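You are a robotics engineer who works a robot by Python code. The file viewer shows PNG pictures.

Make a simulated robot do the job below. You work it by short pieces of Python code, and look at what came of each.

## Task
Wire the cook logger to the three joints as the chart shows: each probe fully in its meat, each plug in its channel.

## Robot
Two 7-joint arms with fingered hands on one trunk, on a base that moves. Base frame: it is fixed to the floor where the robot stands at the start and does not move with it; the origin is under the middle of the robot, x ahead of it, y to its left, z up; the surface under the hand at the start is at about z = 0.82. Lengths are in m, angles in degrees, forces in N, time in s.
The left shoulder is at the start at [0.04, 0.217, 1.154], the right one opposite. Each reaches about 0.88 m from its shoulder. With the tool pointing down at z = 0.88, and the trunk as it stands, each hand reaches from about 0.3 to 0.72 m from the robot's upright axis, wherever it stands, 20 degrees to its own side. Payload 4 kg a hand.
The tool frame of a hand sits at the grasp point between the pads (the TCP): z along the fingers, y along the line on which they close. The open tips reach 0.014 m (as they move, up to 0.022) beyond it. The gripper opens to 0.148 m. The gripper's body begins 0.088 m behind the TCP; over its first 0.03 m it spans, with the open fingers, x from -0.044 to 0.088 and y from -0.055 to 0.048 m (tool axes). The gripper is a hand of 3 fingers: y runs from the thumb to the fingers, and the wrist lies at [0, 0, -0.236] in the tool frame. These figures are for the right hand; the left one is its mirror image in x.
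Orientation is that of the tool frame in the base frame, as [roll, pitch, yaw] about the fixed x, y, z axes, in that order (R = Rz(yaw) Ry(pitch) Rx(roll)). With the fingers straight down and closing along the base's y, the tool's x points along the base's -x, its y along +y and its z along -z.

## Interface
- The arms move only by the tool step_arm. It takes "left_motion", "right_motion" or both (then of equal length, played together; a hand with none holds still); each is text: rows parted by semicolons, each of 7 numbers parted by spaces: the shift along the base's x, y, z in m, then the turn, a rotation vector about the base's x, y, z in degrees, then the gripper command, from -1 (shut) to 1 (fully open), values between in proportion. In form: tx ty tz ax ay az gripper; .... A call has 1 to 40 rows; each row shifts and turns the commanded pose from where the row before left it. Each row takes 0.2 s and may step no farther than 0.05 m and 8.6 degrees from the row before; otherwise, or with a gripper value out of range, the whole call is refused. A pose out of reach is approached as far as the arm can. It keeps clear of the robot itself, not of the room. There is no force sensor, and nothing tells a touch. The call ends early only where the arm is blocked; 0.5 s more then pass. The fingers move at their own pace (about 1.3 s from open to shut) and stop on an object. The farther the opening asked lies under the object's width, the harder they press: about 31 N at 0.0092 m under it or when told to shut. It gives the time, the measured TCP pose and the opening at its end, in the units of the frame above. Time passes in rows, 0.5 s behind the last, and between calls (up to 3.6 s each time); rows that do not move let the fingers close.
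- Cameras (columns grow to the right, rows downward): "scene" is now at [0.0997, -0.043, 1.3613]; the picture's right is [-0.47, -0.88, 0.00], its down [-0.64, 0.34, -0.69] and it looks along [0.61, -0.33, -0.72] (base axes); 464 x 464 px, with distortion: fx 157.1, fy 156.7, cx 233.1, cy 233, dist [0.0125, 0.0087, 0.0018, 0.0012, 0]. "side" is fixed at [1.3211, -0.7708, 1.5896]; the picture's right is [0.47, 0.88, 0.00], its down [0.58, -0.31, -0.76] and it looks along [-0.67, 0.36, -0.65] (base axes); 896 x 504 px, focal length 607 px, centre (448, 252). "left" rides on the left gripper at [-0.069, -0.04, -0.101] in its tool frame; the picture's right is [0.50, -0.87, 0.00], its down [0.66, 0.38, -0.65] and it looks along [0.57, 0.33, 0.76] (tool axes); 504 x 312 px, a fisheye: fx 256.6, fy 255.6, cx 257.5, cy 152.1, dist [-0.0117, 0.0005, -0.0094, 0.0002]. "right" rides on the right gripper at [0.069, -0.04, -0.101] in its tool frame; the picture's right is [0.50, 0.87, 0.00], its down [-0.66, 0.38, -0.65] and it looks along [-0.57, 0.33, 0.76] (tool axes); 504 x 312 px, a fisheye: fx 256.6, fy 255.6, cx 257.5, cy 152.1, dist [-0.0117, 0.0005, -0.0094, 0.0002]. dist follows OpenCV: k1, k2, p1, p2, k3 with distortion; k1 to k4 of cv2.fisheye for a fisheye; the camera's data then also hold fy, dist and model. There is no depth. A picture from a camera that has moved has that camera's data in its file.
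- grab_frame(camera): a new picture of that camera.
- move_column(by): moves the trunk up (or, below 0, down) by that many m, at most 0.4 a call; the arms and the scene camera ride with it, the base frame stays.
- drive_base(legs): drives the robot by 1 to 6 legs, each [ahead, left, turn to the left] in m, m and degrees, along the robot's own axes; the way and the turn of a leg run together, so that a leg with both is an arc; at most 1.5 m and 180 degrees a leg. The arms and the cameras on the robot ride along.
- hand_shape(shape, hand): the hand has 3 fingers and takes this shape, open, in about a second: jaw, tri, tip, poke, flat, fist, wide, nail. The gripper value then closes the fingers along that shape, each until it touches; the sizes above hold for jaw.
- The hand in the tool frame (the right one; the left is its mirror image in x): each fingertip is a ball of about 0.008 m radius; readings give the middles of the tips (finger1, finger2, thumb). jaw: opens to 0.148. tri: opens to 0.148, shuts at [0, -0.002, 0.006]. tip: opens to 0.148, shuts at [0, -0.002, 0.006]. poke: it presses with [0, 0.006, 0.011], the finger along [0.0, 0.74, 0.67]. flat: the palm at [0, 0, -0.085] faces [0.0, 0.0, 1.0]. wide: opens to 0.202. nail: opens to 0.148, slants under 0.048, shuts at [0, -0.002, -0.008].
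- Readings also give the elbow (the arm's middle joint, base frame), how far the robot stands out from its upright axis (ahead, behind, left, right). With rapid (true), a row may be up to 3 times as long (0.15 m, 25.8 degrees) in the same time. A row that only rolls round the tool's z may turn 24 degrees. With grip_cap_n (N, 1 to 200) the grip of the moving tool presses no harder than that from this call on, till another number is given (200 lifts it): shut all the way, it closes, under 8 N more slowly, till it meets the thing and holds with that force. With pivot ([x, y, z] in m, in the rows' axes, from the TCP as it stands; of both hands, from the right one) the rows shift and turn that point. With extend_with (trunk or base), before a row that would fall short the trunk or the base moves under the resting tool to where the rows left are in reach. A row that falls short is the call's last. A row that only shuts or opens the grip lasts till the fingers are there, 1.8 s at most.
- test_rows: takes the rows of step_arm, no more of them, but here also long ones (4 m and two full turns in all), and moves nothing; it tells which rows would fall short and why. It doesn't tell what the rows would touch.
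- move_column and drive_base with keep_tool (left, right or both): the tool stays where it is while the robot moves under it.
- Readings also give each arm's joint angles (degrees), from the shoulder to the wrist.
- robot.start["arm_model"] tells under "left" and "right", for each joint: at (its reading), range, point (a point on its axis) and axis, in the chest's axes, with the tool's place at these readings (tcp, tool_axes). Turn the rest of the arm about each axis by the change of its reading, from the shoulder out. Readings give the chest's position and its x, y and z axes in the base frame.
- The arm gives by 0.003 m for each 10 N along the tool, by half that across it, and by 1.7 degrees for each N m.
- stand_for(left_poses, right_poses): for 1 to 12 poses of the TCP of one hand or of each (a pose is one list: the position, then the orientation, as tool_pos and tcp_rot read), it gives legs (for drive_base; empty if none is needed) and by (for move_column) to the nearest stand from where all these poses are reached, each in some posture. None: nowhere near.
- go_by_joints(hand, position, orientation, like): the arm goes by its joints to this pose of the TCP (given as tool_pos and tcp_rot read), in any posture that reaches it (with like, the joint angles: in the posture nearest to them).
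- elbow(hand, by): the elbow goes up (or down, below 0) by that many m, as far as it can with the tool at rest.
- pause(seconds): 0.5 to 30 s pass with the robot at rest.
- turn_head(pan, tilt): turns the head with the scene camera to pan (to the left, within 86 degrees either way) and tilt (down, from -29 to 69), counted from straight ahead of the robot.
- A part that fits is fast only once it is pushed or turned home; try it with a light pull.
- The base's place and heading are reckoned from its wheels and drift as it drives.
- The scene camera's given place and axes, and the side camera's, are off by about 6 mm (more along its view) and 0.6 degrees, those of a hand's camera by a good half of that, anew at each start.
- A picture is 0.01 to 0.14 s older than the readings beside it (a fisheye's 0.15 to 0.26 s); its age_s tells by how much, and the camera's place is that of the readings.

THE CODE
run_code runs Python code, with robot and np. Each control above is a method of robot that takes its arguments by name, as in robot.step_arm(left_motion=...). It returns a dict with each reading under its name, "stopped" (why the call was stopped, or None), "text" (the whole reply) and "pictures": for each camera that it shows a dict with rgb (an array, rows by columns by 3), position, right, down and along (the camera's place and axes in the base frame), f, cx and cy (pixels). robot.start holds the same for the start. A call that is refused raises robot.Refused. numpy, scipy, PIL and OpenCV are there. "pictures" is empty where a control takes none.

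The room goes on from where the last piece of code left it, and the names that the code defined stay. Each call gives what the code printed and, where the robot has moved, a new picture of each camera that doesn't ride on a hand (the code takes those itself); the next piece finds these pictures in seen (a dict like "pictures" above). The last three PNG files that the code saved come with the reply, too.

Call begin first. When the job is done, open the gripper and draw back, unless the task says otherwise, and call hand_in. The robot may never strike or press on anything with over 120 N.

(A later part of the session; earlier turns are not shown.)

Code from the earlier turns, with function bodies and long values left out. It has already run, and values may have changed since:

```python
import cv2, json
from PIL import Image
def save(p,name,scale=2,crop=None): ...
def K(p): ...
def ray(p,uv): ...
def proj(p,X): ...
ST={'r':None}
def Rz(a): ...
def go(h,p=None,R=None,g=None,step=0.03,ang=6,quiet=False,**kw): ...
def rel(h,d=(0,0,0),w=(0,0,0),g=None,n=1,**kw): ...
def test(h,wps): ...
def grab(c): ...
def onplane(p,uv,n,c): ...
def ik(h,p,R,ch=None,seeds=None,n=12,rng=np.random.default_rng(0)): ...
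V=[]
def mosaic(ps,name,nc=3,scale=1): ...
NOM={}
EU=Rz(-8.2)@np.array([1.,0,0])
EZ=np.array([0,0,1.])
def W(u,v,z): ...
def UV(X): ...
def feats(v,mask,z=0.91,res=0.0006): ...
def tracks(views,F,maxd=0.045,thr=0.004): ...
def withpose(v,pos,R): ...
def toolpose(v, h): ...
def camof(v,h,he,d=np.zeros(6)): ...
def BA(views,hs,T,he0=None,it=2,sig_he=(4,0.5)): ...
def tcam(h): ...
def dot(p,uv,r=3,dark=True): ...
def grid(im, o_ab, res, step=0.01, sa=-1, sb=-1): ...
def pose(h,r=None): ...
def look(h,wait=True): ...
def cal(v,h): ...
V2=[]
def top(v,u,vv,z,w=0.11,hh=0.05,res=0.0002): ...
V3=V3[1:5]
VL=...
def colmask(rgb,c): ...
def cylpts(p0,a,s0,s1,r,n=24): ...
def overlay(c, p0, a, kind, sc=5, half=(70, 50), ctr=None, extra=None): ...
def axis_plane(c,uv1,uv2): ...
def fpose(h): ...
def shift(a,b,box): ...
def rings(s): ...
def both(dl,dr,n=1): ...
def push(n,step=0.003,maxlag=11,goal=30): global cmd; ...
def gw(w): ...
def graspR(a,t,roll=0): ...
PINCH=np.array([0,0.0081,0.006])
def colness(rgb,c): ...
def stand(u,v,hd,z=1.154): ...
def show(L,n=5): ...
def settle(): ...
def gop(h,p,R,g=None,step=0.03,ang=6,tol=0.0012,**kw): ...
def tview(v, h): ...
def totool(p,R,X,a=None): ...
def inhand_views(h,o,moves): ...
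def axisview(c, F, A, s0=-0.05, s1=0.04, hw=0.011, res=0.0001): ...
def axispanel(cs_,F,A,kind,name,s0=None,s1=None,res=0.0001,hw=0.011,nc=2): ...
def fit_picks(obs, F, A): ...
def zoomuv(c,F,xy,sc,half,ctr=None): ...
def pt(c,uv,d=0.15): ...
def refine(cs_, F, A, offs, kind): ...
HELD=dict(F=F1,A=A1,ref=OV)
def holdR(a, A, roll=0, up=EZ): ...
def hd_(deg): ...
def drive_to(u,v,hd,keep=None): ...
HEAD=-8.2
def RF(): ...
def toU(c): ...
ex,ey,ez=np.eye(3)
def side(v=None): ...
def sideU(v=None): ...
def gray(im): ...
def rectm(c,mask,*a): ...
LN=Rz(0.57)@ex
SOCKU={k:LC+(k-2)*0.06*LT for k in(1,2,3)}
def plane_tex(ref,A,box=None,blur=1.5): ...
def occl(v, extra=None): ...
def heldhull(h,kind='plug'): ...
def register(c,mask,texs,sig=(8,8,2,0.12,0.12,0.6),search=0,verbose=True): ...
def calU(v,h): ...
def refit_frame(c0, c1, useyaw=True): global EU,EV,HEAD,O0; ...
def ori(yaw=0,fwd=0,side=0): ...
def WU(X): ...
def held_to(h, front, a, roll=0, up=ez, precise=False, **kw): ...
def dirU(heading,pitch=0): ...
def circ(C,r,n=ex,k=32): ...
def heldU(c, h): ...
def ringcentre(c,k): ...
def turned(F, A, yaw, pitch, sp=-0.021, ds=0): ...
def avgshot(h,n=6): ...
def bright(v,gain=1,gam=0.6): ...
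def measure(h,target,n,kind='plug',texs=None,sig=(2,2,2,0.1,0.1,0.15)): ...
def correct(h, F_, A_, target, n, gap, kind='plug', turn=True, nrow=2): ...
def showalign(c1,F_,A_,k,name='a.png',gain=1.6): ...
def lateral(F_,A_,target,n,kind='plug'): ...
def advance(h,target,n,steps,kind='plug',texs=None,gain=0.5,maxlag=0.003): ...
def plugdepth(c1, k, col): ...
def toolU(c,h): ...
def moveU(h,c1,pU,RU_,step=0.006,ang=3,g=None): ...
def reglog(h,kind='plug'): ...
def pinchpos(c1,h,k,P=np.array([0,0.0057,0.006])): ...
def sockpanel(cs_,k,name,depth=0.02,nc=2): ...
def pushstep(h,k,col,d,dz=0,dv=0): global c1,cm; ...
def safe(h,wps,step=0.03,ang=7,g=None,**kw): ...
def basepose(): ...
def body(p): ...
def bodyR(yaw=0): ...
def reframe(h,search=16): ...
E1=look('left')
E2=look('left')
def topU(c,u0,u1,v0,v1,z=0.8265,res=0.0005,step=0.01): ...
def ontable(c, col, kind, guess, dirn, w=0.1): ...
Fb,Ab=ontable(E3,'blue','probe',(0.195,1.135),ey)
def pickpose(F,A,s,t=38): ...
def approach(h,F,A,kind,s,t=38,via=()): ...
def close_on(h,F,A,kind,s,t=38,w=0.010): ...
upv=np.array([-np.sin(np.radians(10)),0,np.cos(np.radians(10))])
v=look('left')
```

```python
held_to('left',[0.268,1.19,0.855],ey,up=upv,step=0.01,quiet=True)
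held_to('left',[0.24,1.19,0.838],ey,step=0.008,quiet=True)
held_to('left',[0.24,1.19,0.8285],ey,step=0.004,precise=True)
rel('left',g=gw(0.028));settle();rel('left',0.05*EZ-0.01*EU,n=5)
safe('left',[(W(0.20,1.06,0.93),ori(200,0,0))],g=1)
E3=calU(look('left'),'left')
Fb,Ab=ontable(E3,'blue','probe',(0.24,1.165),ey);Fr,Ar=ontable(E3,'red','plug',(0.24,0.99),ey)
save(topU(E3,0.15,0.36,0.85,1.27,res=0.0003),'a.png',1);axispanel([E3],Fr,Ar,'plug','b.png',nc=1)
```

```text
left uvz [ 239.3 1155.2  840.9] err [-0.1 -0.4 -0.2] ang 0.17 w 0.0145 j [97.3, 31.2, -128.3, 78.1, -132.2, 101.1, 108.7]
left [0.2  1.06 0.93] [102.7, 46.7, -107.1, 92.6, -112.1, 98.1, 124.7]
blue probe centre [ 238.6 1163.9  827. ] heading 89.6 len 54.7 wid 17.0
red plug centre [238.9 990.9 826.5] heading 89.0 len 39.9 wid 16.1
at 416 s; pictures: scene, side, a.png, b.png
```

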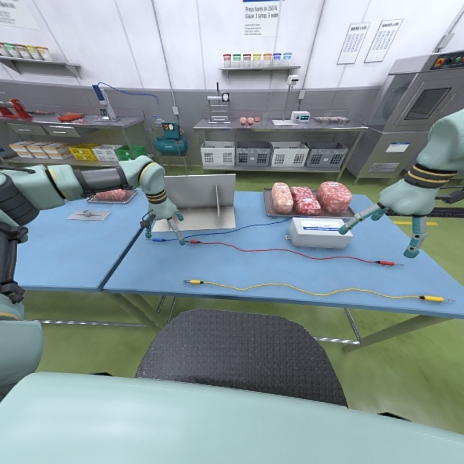

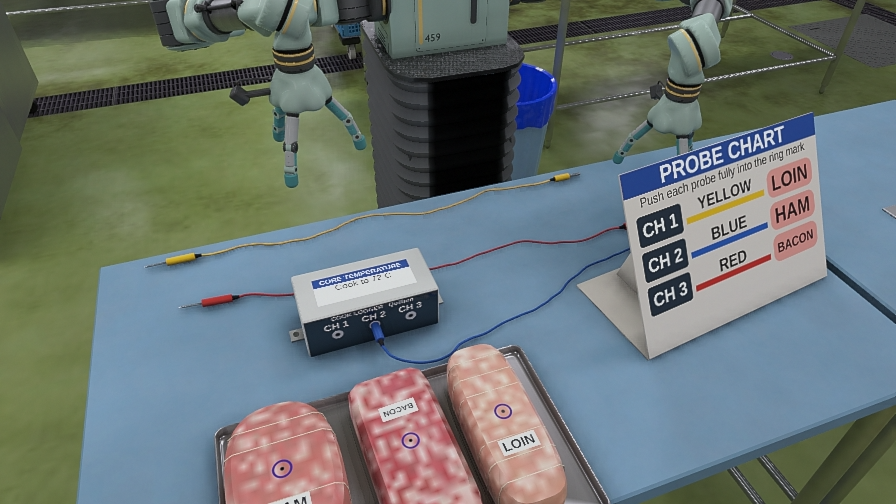

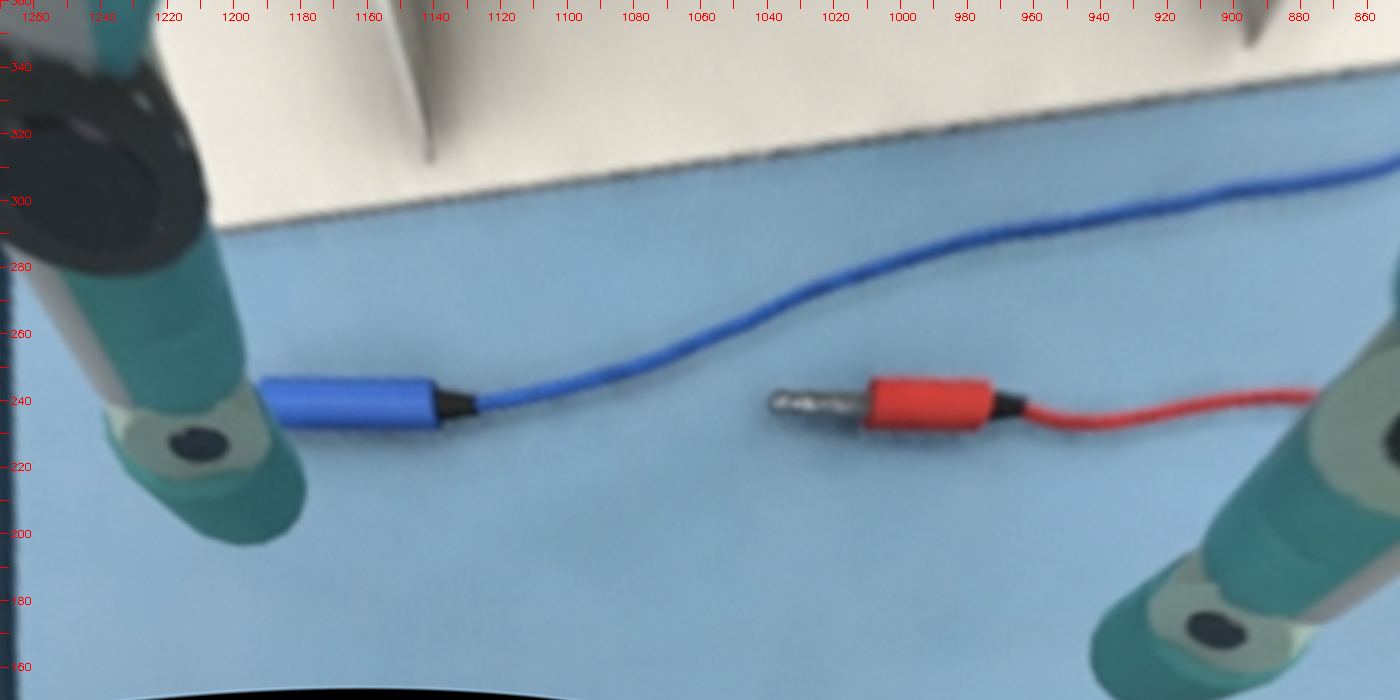

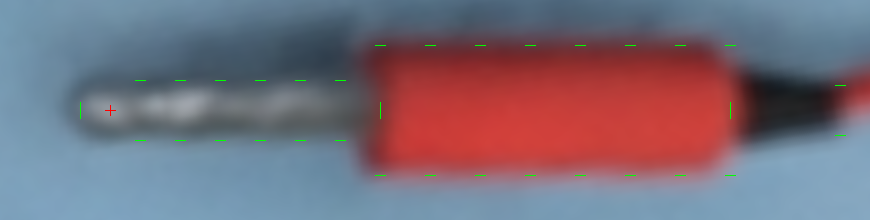

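```python
Ar=dirU(88.6);c=approach('left',Fr,Ar,'plug',0.027)
```

```text
left uvz [238.7 984.4 853.3] err [ 0.1  0.3 -0.4] ang 0.29 w 0.0272 j [97.8, 9.8, -128.2, 73.6, -126.2, 109.7, 115.7]
at 421 s; pictures: scene, side, b.png
```

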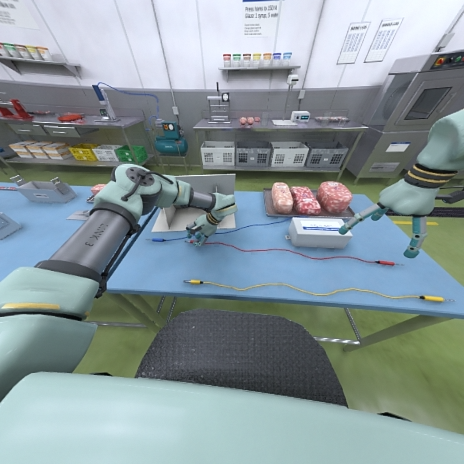

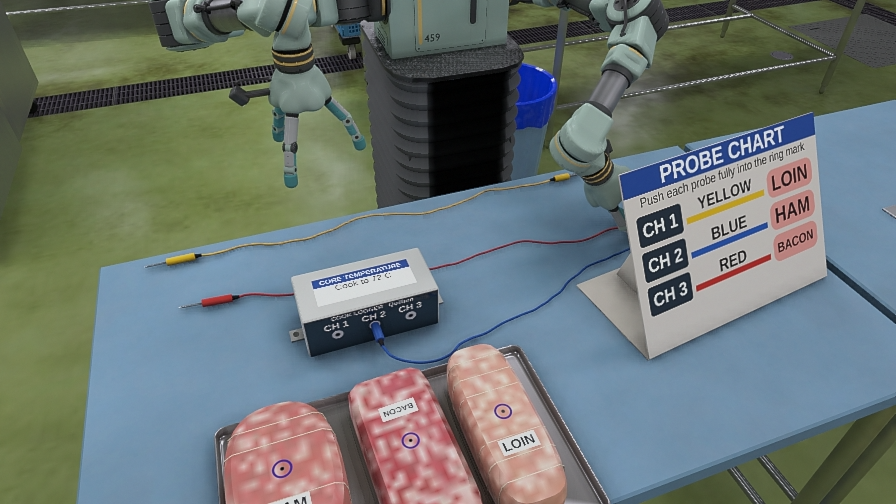

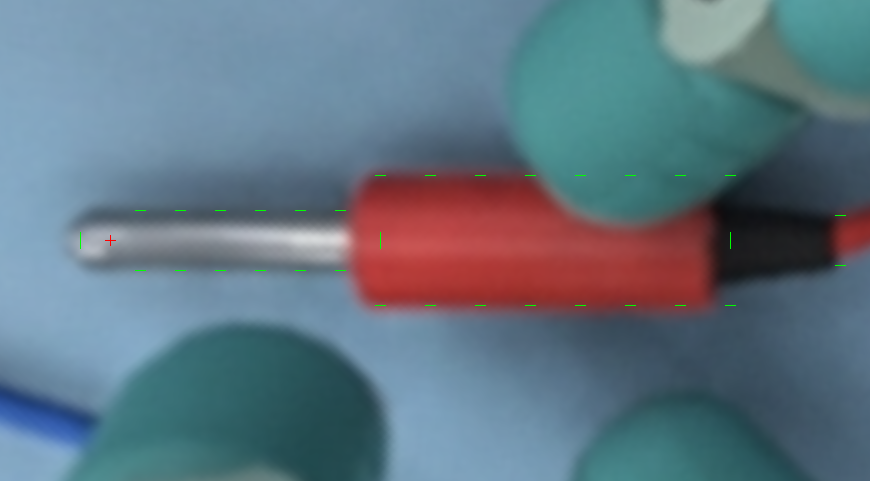

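```python
close_on('left',Fr+0.0005*Ar,Ar,'plug',0.027)
HELD['F'],HELD['A']=turned(HELD['F'],HELD['A'],0,2.5,sp=-0.021,ds=0.002)
def heldpose(front,a,up=ez,roll=0):
    R=holdR(RF()@np.array(a),HELD['A'],roll,RF()@np.array(up,float));return WU(front)-R@HELD['F'],R
wp=[heldpose([0.22,0.98,0.90],dirU(95)),heldpose([0.13,0.90,0.91],dirU(125)),heldpose([0.11,0.84,0.91],dirU(165))]
print(test('left',wp))
```

```text
left uvz [239.8 984.8 839.4] err [1.2 0.2 0.5] ang 0.24 w 0.0267 j [95.9, 9.3, -128.4, 71.6, -126.4, 108.9, 115.5]
0.015 [[-0.0113, 0.0027, 0.0035], [0.0111, 0.0029, 0.0044], [0.0005, -0.0043, 0.0013]]
0.015 [[-0.0113, 0.0024, 0.0036], [0.0107, 0.0017, 0.0044], [-0.0004, -0.0056, 0.0002]]
every row is in reach
left fingertips at the last pose, as now bent (base frame): [[0.525, -0.151, 0.92], [0.533, -0.13, 0.919], [0.526, -0.139, 0.926]]
at 429 s; pictures: scene, side, b.png
```

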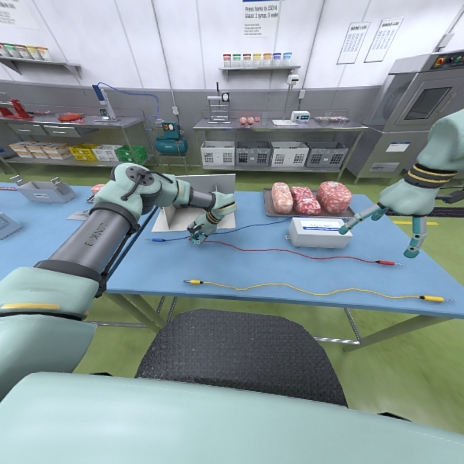

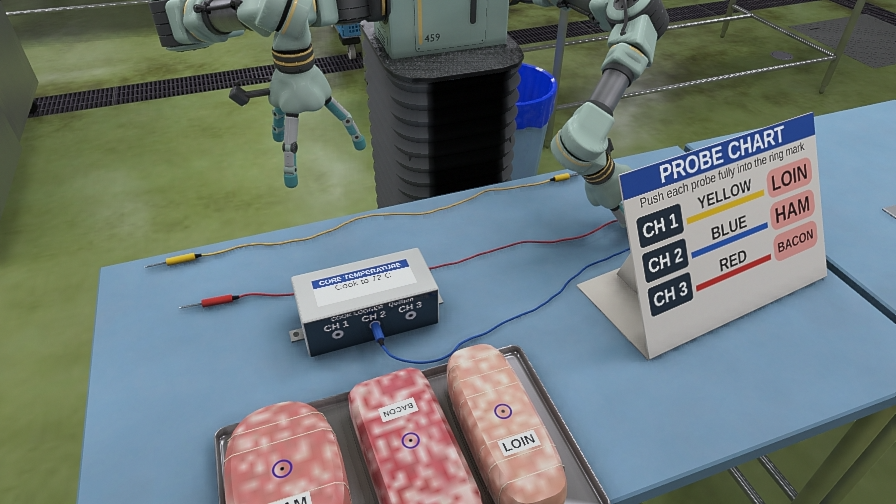

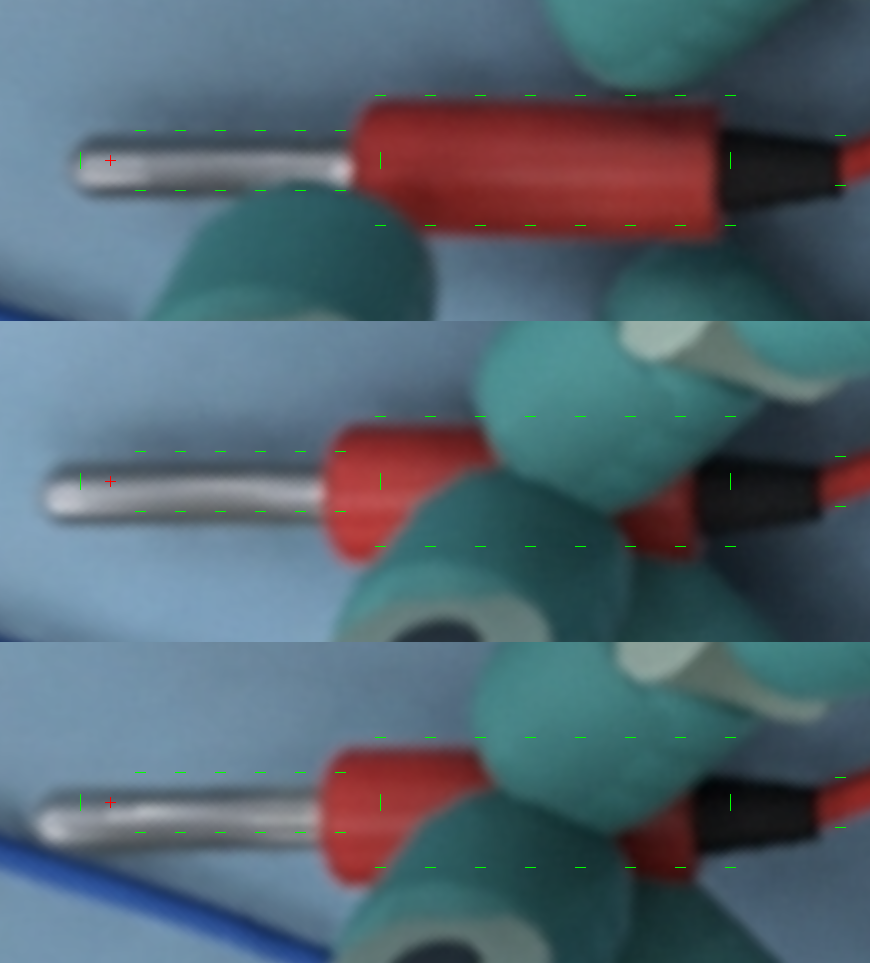

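```python
for p,R in wp: go('left',p,R,step=0.015,ang=5,quiet=True)
print(ST['r']['left_joint angles'])
RR=Rz(-15)@ori(60,0,35)
print(RF().T@RR@NOM['right'][1][:,2],RF().T@RR@NOM['right'][0])
ctr=np.array([0.11,0.84,0.91]);dv=Rz(-15)@ey
tp=ctr-0.175*dv+0.01*ez
safe('right',[(WU(tp-0.08*dv+0.06*ez),RR),(WU(tp),RR)])
LV,OV=inhand_views('left','right',[0.012*EZ,0.012*EZ+0.02*EU,-0.03*EZ-0.035*EU])
axispanel(LV+[OV],HELD['F'],HELD['A'],'plug','a.png')
```

```text
[94.7, 7.0, -107.5, 61.0, -105.7, 134.2, 168.7]
[ 0.2509  0.9364 -0.2455] [-0.0318 -0.1191  0.037 ]
right [0.065 0.67  0.92 ] [60.7, 50.3, -60.4, 132.2, -124.6, 85.1, 94.9]
at 443 s; pictures: scene, side, a.png
```

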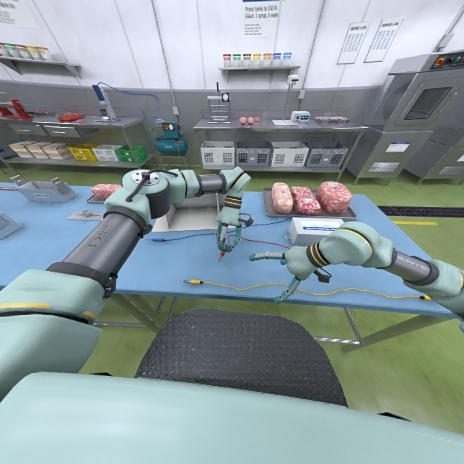

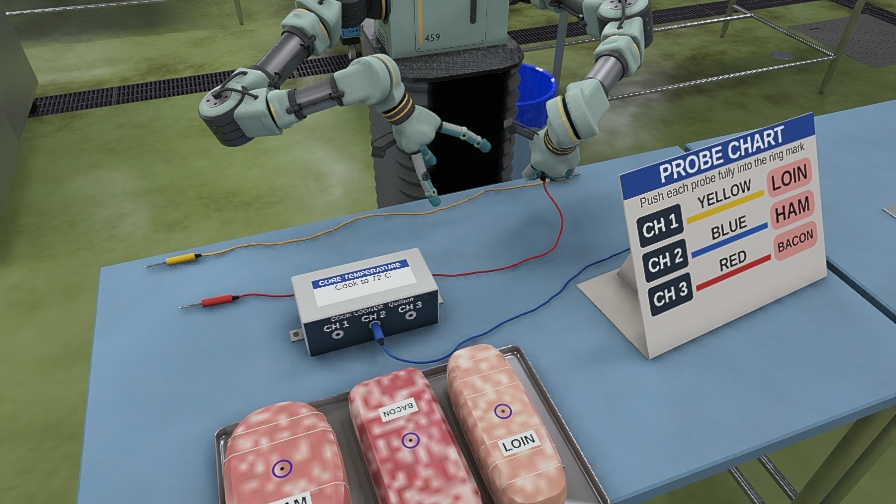

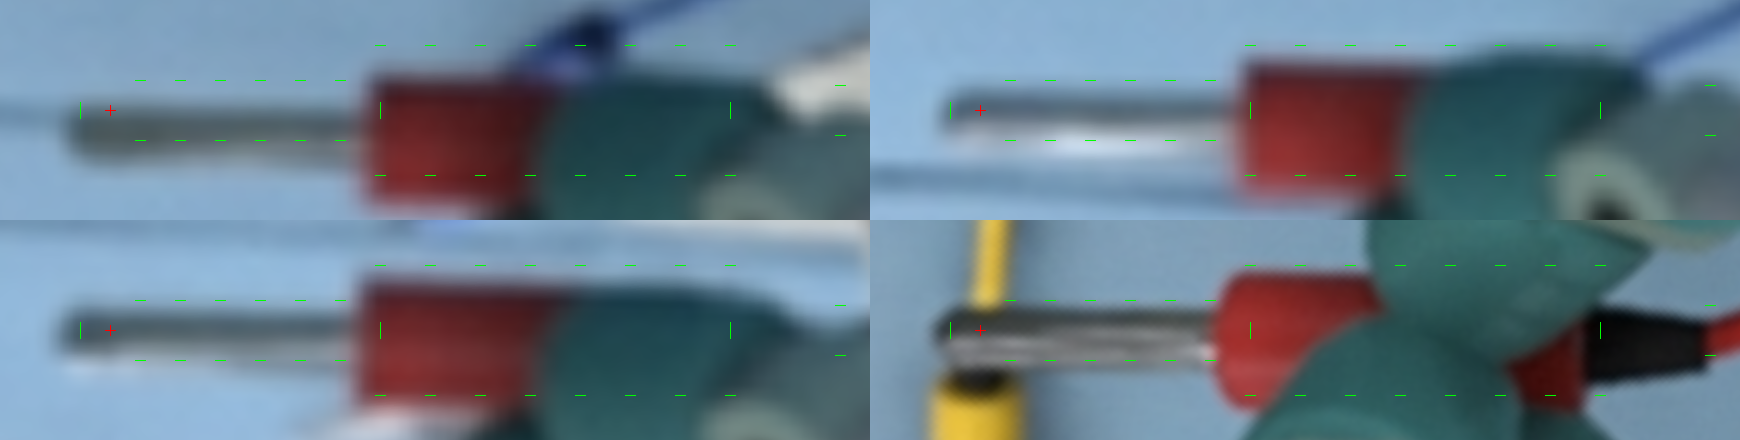

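```python
F1,A1=refine(LV+[OV],HELD['F'],HELD['A'],[[(0.027,2.6,None),(-0.006,3.2,None)],[(0.027,1.0,None),(-0.006,1.9,None)],[(0.027,0.7,None),(-0.006,1.75,None)],[(0.027,0.75,0.9),(-0.044,1.3,None)]],'plug');print(F1,A1)
LV2,OV=inhand_views('left','right',[0.012*EZ+0.02*EU,-0.012*EZ+0.015*EU,0.015*EZ-0.015*EU])
HELD.update(F=F1,A=A1,ref=OV)
axispanel(LV2+[OV],F1,A1,'plug','a.png')
```

```text
resid [1.17 0.92 0.42 0.35 0.74 0.56 0.   0.01 0.   0.  ]
[-0.0013 -0.0146  0.0238] [ 0.0088 -0.7965  0.6046]
at 447 s; pictures: scene, side, a.png
```

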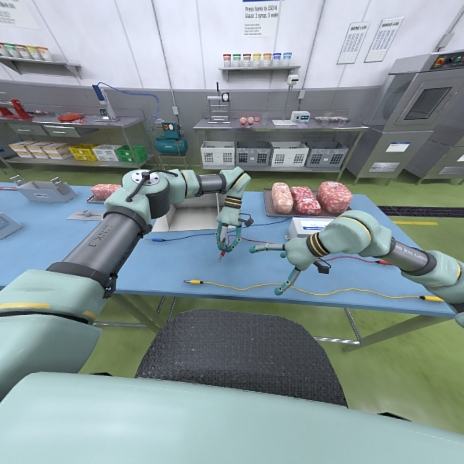

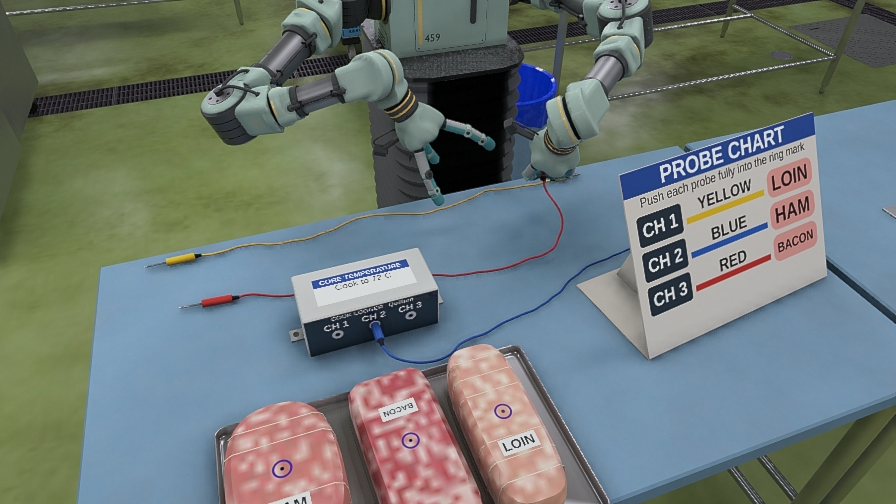

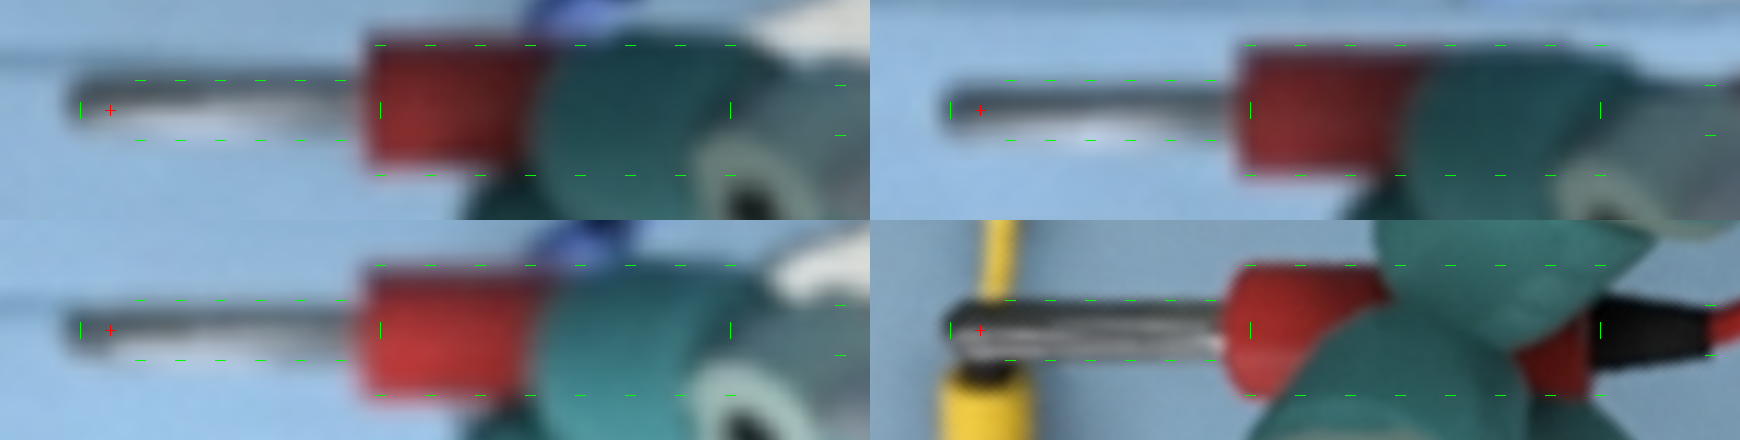

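```python
def blob(v,uv,r=11):
    g=gray(v['rgb']);uv=np.array(uv,float)
    for i in range(3):
        x,y=np.round(uv).astype(int);w=g[y-r:y+r+1,x-r:x+r+1];gy,gx=np.mgrid[y-r:y+r+1,x-r:x+r+1]
        c=np.median(w[r-2:r+3,r-2:r+3]);ring_=np.percentile(w[np.hypot(gx-x,gy-y)<r],85)
        m=(w<(c+ring_)/2).astype(np.uint8);k,lab=cv2.connectedComponents(m);m=lab==lab[r,r];uv=np.array([gx[m].mean(),gy[m].mean()])
    return uv
dR=dict(tD=((99,71),8),fD=((403,71),8),fP=((417,123),14));dL=dict(tD=((417,75),8),fD=((91,77),8),fP=((71,135),14))
Rv=[V[0],V[3],V2[1],V3[0]];Lv=[VL[0],VL[2],E1,E2]
tR,tL=tcam('right'),tcam('left')
for k in dR:
    uR=np.mean([blob(v,*dR[k]) for v in Rv],0);uL=np.mean([blob(v,*dL[k]) for v in Lv],0)
    n_=np.array([1.,0,0]) if k=='tD' else np.array([0.5,-0.866,0])
    XR=onplane(tR,uR,n_,0.0085);XL=onplane(tL,uL,n_*[-1,1,1],0.0085)*[-1,1,1]
    Xm=XR*[-1,1,1];o,d=ray(tL,uL);miss=(o+d*((Xm-o)@d)-Xm)*[-1,1,1]
    print(k,(XR*1000).round(1),(XL*1000).round(1),'miss',(miss*1000).round(2))
print(Rv[0]['st']['right_fingertips'],Lv[0]['st']['left_fingertips'])
```

```text
tD [  8.5 -79.1 -16. ] [  8.5 -80.1 -16. ] miss [ 0.21 -0.85 -0.24]
fD [ 71.8  31.6 -16.4] [ 73.3  32.5 -16.3] miss [ 1.46  0.41 -0.46]
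fP [ 62.   26.  -47.5] [ 63.6  26.9 -48.1] miss [ 1.63  0.71 -0.81]
[[0.0705, 0.0407, 0.0058], [-0.0701, 0.0415, 0.0064], [-0.0006, -0.0817, 0.0061]] [[-0.0715, 0.041, 0.0057], [0.0711, 0.0403, 0.0059], [0.0001, -0.0817, 0.0064]]
at 447 s; pictures: none, as the robot has not moved
```

```python
safe('right',[(WU(tp-0.10*dv+0.08*ez),RR),(body([0.38,-0.36,1.08]),bodyR(60))])
safe('left',[heldpose([0.14,0.88,0.99],dirU(135))],step=0.015,ang=5)
def stand(u,v,hd,z=1.154): 
    A=Rz(hd+HEAD);return W(u,v,z)+A@np.array([0.007,0.002,-0.003]),A
q=np.array(ST['r']['left_joint angles'])
for st_,fr,hd in[((-0.33,0.50,0),(0.14,0.60,0.99),135),((-0.30,0.45,-20),(0.14,0.60,0.99),135),((-0.30,0.45,-20),(0.25,0.60,0.99),135),((-0.275,0.43,-42),(0.25,0.60,0.99),135),((-0.275,0.43,-42),(0.34,0.59,0.98),140),((-0.265,0.42,-58),(0.34,0.59,0.98),140),((-0.265,0.42,-58),(0.40,0.58,0.98),150),((-0.265,0.42,-58),(0.41,0.46,0.98),160),((-0.265,0.42,-58),(0.40,0.50,0.92),180),((-0.265,0.42,-58),(0.39,0.58,0.87),180),((-0.265,0.42,-58),(0.396,0.495,0.86),180)]:
    o=ik('left',*heldpose(fr,dirU(hd)),stand(*st_),seeds=[q])[0];q=o[2];print(st_,fr,o[:3],UV(o[3]).round(2))
```

```text
right [0.04  0.409 1.08 ] [107.0, 67.8, -77.8, 115.3, -129.0, 145.3, 24.4]
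left [0.158 0.861 0.999] [108.7, -1.3, -124.2, 57.7, -107.9, 142.7, 128.3]
(-0.33, 0.5, 0) (0.14, 0.6, 0.99) (np.float64(0.0), 19, array([ 108.,   -4., -124.,   55., -108.,  144.,  127.])) [0.06 0.67 1.25]
(-0.3, 0.45, -20) (0.14, 0.6, 0.99) (np.float64(0.0), 15, array([ 111.,   38., -117.,   97., -110.,  138.,  157.])) [0.16 0.73 1.25]
(-0.3, 0.45, -20) (0.25, 0.6, 0.99) (np.float64(0.0), 17, array([ 111.,   26., -130.,   64., -113.,  143.,  127.])) [0.17 0.66 1.25]
(-0.275, 0.43, -42) (0.25, 0.6, 0.99) (np.float64(0.0), 12, array([ 128.,   68., -135.,   97., -128.,  152.,  139.])) [0.23 0.72 1.23]
(-0.275, 0.43, -42) (0.34, 0.59, 0.98) (np.float64(0.0), 10, array([ 118.,   57., -137.,   67., -125.,  149.,  123.])) [0.25 0.65 1.23]
(-0.265, 0.42, -58) (0.34, 0.59, 0.98) (np.float64(49.3), 0, array([ 135.,   81., -147.,   73., -150.,  164.,  113.])) [0.28 0.63 1.18]
(-0.265, 0.42, -58) (0.4, 0.58, 0.98) (np.float64(12.0), 0, array([ 130.,   76., -147.,   53., -147.,  164.,  105.])) [0.29 0.6  1.2 ]
(-0.265, 0.42, -58) (0.41, 0.46, 0.98) (np.float64(0.0), 2, array([ 113.,   59., -145.,   35., -123.,  162.,  113.])) [0.31 0.5  1.21]
(-0.265, 0.42, -58) (0.4, 0.5, 0.92) (np.float64(0.0), 12, array([ 100.,   74., -119.,   41., -122.,  152.,  141.])) [0.3  0.58 1.16]
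(-0.265, 0.42, -58) (0.39, 0.58, 0.87) (np.float64(0.0), 20, array([  81.,   82., -104.,   41., -121.,  144.,  139.])) [0.29 0.62 1.13]
(-0.265, 0.42, -58) (0.396, 0.495, 0.86) (np.float64(0.0), 23, array([  82.,   73., -104.,   39., -114.,  140.,  149.])) [0.3  0.57 1.12]
at 452 s; pictures: scene, side
```

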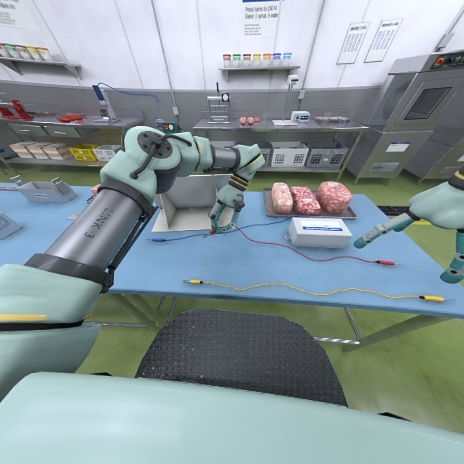

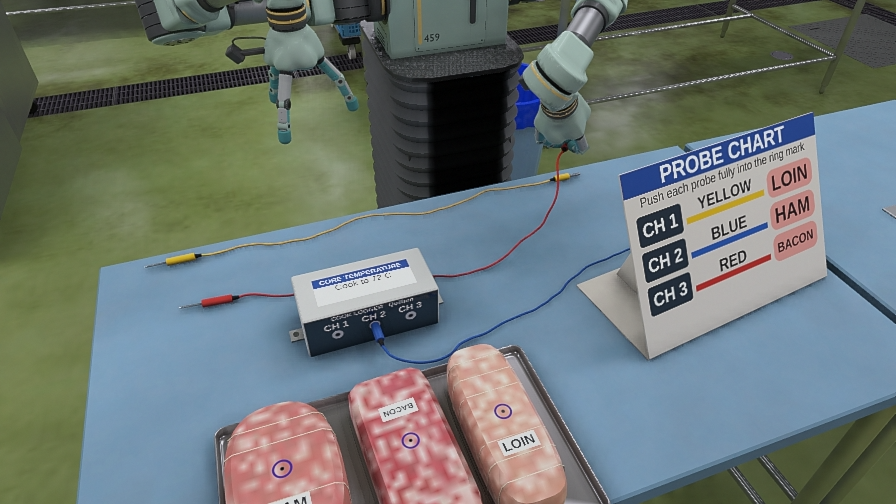

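```python
safe('left',[heldpose([0.14,0.88,0.985],dirU(150,20))],step=0.015,ang=5)
drive_to(-0.33,0.50,0)
s1=side()
drive_to(-0.30,0.45,-20,'left')
safe('left',[heldpose([0.25,0.60,0.985],dirU(155,20))],step=0.015,ang=5)
s2=side()
drive_to(-0.278,0.43,-42,'left')
safe('left',[heldpose([0.35,0.60,0.975],dirU(165,20))],step=0.015,ang=5)
robot.turn_head(pan=40,tilt=45)
mosaic([s1['rgb'][100:400,250:700],s2['rgb'][100:400,250:700]],'a.png',2,1.7)
```

```text
left [0.16  0.873 1.005] [105.8, 17.6, -101.5, 79.7, -109.6, 125.5, 168.2]
base (array([-0.3294,  0.4921]), np.float64(0.1548773980412701)) R [0.055 0.134 1.081] [107.0, 67.7, -77.8, 115.3, -129.1, 145.3, 24.4] L [0.167 0.6   1.005]
base (array([-0.2985,  0.4502]), np.float64(-19.745122601958734)) R [-0.063 -0.018  1.08 ] [105.7, 68.1, -77.4, 115.8, -128.9, 144.2, 25.2] L [0.166 0.598 1.005]
left [0.27  0.591 1.005] [98.6, 46.7, -90.4, 83.1, -131.9, 143.2, 157.9]
base (array([-0.2749,  0.4311]), np.float64(-41.345122601958735)) R [-0.23  -0.093  1.08 ] [105.6, 68.0, -77.5, 115.6, -129.0, 144.1, 25.1] L [0.269 0.597 1.004]
left [0.37  0.596 0.994] [102.4, 75.8, -94.2, 77.4, -141.4, 149.4, 149.7]
at 470 s; pictures: scene, side, a.png
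```

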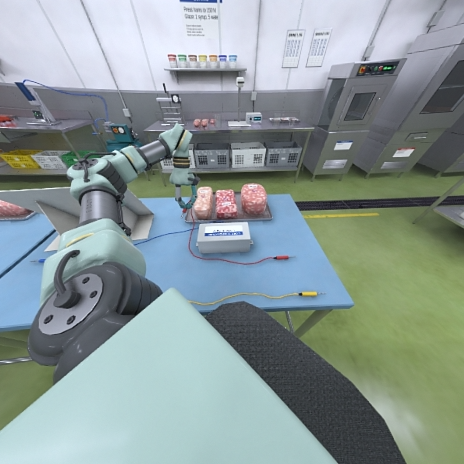

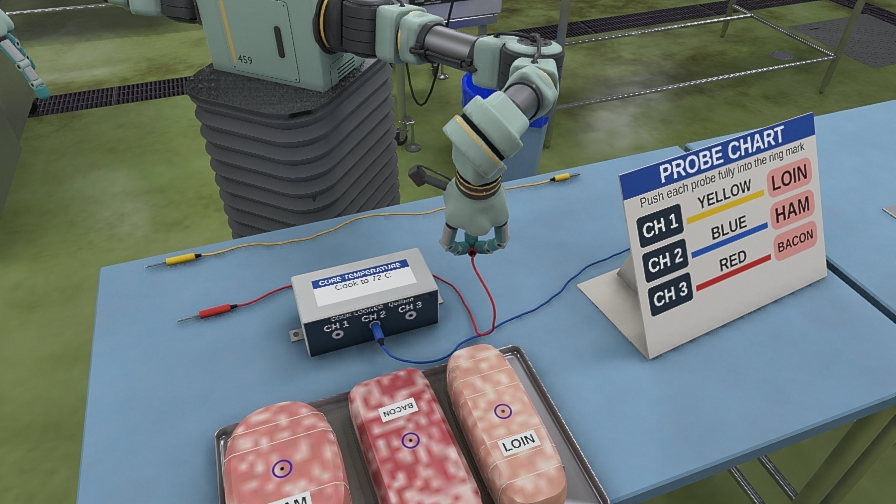

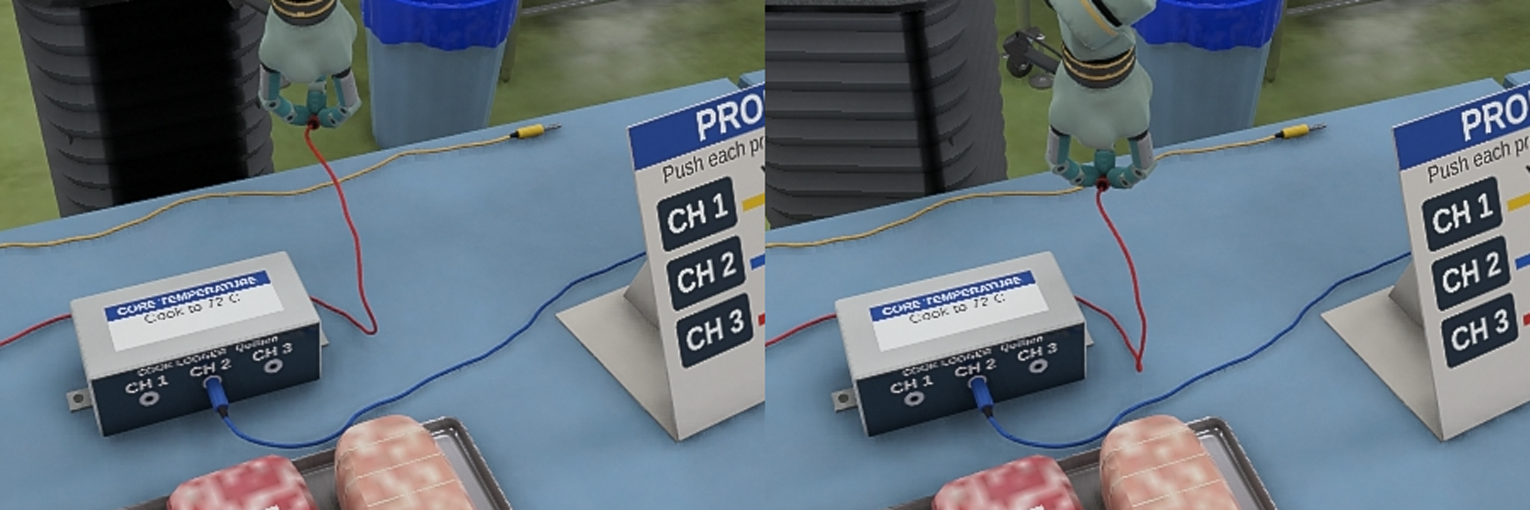

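```python
drive_to(-0.268,0.42,-57,'left')
safe('left',[heldpose([0.37,0.52,0.965],dirU(178,20))],step=0.012,ang=4)
v=reframe('left');print(basepose())
s1=side()
safe('left',[heldpose([0.395,0.46,0.945],dirU(185,12))],step=0.012,ang=4)
v2=look('left');mosaic([v,v2],'a.png',2,1.7)
```

```text
base (array([-0.2712,  0.4193]), np.float64(-56.64512260195873)) R [-0.363 -0.096  1.081] [105.6, 67.9, -77.5, 115.5, -129.0, 144.1, 25.1] L [0.368 0.598 0.994]
left [0.392 0.521 0.984] [107.1, 93.3, -96.2, 81.5, -139.8, 148.0, 167.2]
reg [-3.06 -3.33 -0.2  -0.01 -0.01 -0.1 ] ncc 0.982 [616]
frame [ 0.2793 -0.944   0.    ] -8.254623026639608
(array([-0.2745,  0.4171]), np.float64(-56.74537697336039))
left [0.418 0.465 0.961] [100.1, 81.0, -98.2, 62.1, -127.8, 142.4, 171.1]
at 480 s; pictures: scene, side, a.png
```

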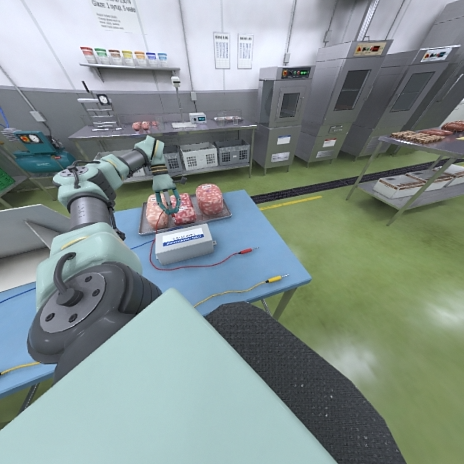

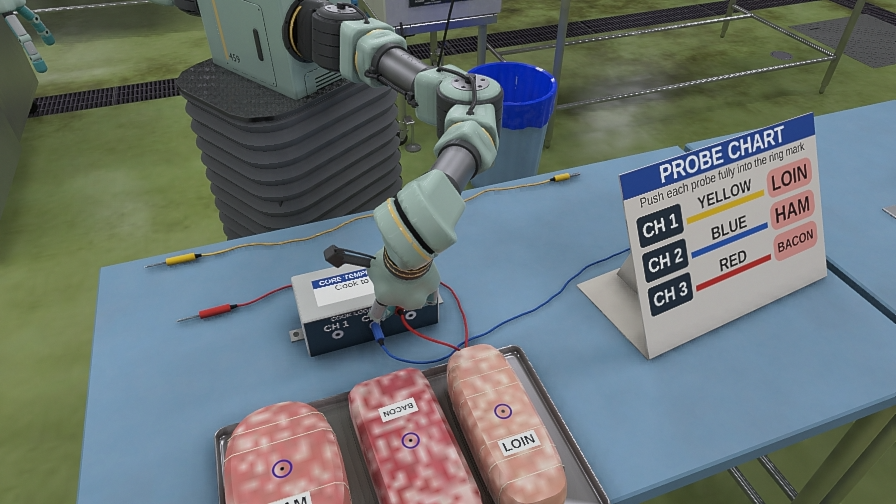

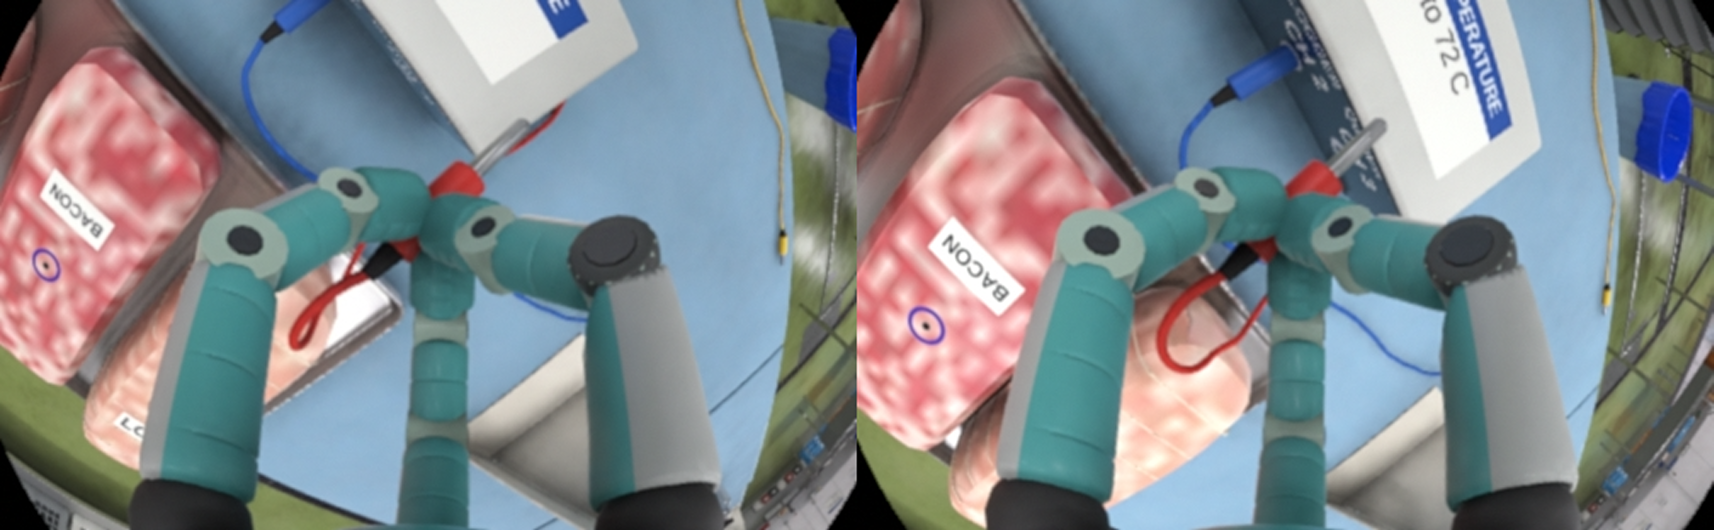

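```python
for hd in(200,210,222):
    print(hd,test('left',[heldpose([0.385,0.45,0.935],dirU(hd,5)),heldpose([0.388,0.45,0.895],dirU(hd,0)),heldpose([0.39,0.495,0.865],dirU(hd,0))]).split('\n')[0])
save(side(),'a.png',4,(330,250,560,420))
```

```text
200 every row is in reach
210 left hand would fall short: row 1 (row 1: joint 6, 7 at its end (1 is at the shoulder); short by 0.004 m and 5.0 degrees; another posture of the arm reaches the last pose; with extend_with the robot looks for a place from which the rows are in reach)
222 left hand would fall short: row 1, 2, 3 (row 1: joint 6, 7 at its end (1 is at the shoulder); short by 0.011 m and 18.0 degrees; another posture of the arm reaches the last pose; with extend_with the robot looks for a place from which the rows are in reach)
at 480 s; pictures: scene, side, a.png
```

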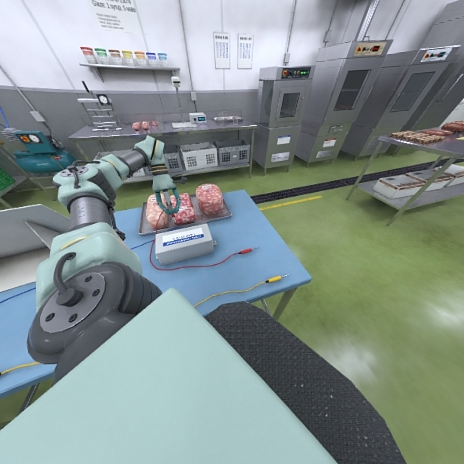

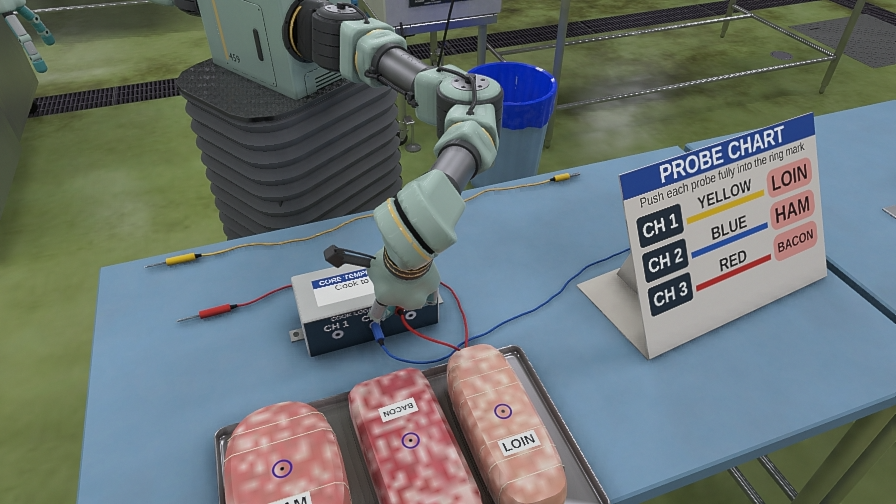

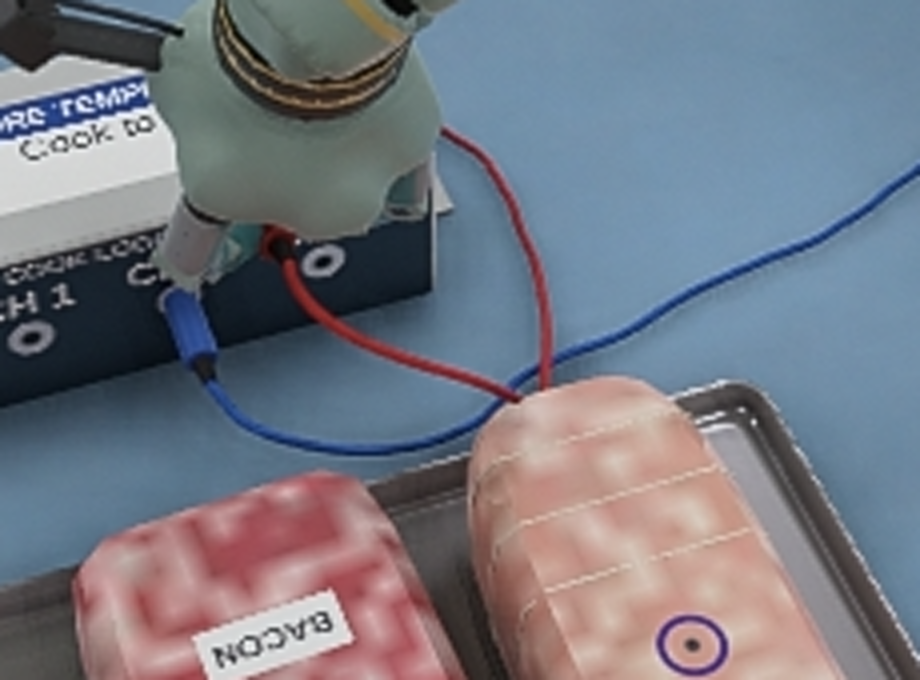

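```python
safe('left',[heldpose([0.375,0.43,0.935],dirU(200,4)),heldpose([0.394,0.415,0.92],dirU(200,0)),heldpose([0.394,0.41,0.893],dirU(200,0))],step=0.008,ang=3)
v=look('left');save(v,'b.png',2);save(side(),'a.png',4,(330,250,560,420))
```

```text
left [0.418 0.421 0.902] [60.4, 69.7, -51.0, 41.6, -140.6, 153.1, 168.2]
at 485 s; pictures: scene, side, b.png, a.png
```

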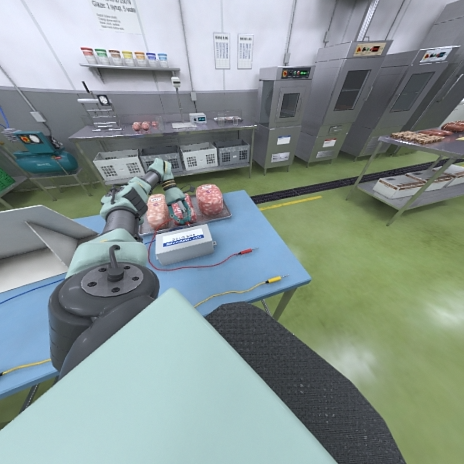

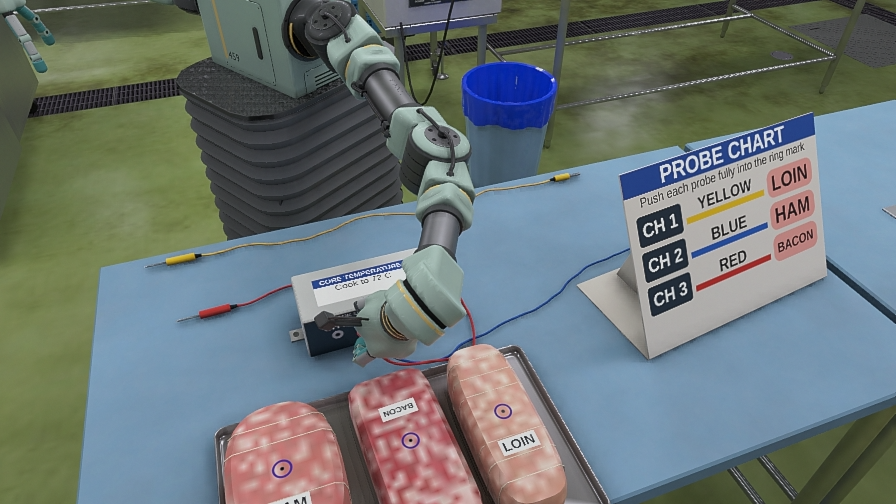

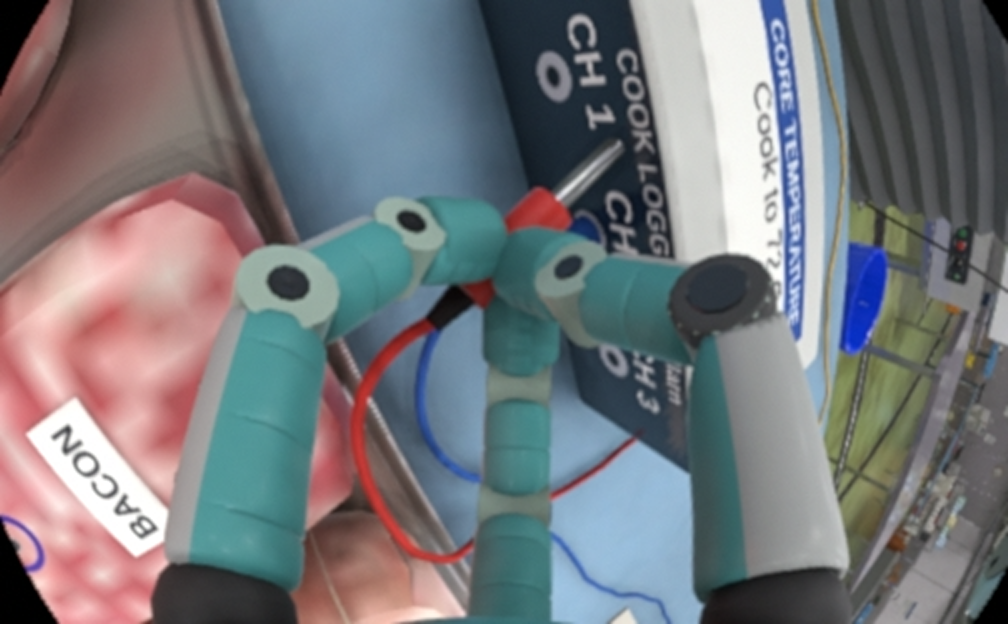

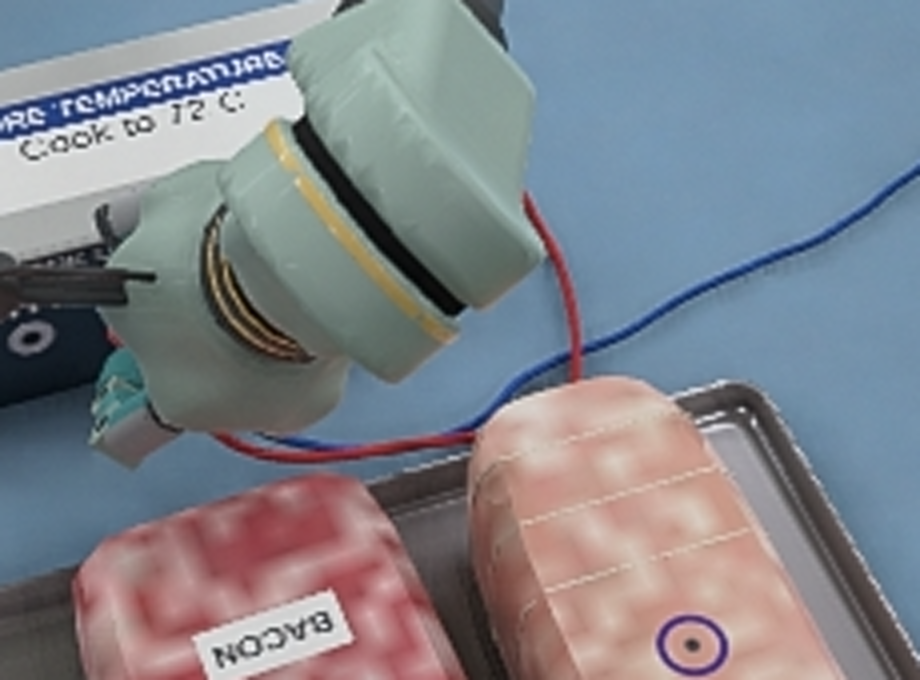

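```python
safe('left',[heldpose([0.395,0.47,0.885],dirU(198,0)),heldpose([0.396,0.50,0.865],dirU(195,0))],step=0.008,ang=3)
held_to('left',SOCKU[3]+0.037*LN,-LN,step=0.006,ang=3,precise=True)
c1,F_,A_,v=measure('left',SOCKU[3],LN,sig=(3,3,2,0.1,0.1,0.4))
def showalign(c1,F_,A_,k,name='a.png',gain=1.6):
    b=bright(c1,gain,0.9);u=proj(c1,F_+A_*0.012)
    im=overlay(b,F_,A_,'plug',sc=7,half=(100,62),ctr=u,extra=[circ(SOCKU[k],0.009,LN),circ(SOCKU[k],0.0036,LN),np.array([F_+A_*((SOCKU[k]-F_)@LN/(A_@LN))])])
    Image.fromarray(im).save(name)
showalign(c1,F_,A_,3);axispanel([bright(tview(v,'left'),1.5,0.9),HELD['ref']],HELD['F'],HELD['A'],'plug','b.png',res=0.00007,nc=1,s1=0.046)
```

```text
left [0.421 0.506 0.873] [58.0, 73.3, -59.2, 33.0, -139.3, 152.3, 149.5]
left uvz [420.4 497.4 869.3] err [-1.   0.  -0.8] ang 0.60 w 0.015 j [71.8, 69.3, -82.6, 30.8, -137.4, 152.7, 135.8]
reg [-0.39 -3.9   0.1   0.   -0.03 -1.03] ncc 0.950 [1348, 5605]
tip gap 6.9 off [ 0.02 -1.85 -1.02] tilt [-0.02  1.56 -0.32]
at 493 s; pictures: scene, side, a.png, b.png
```

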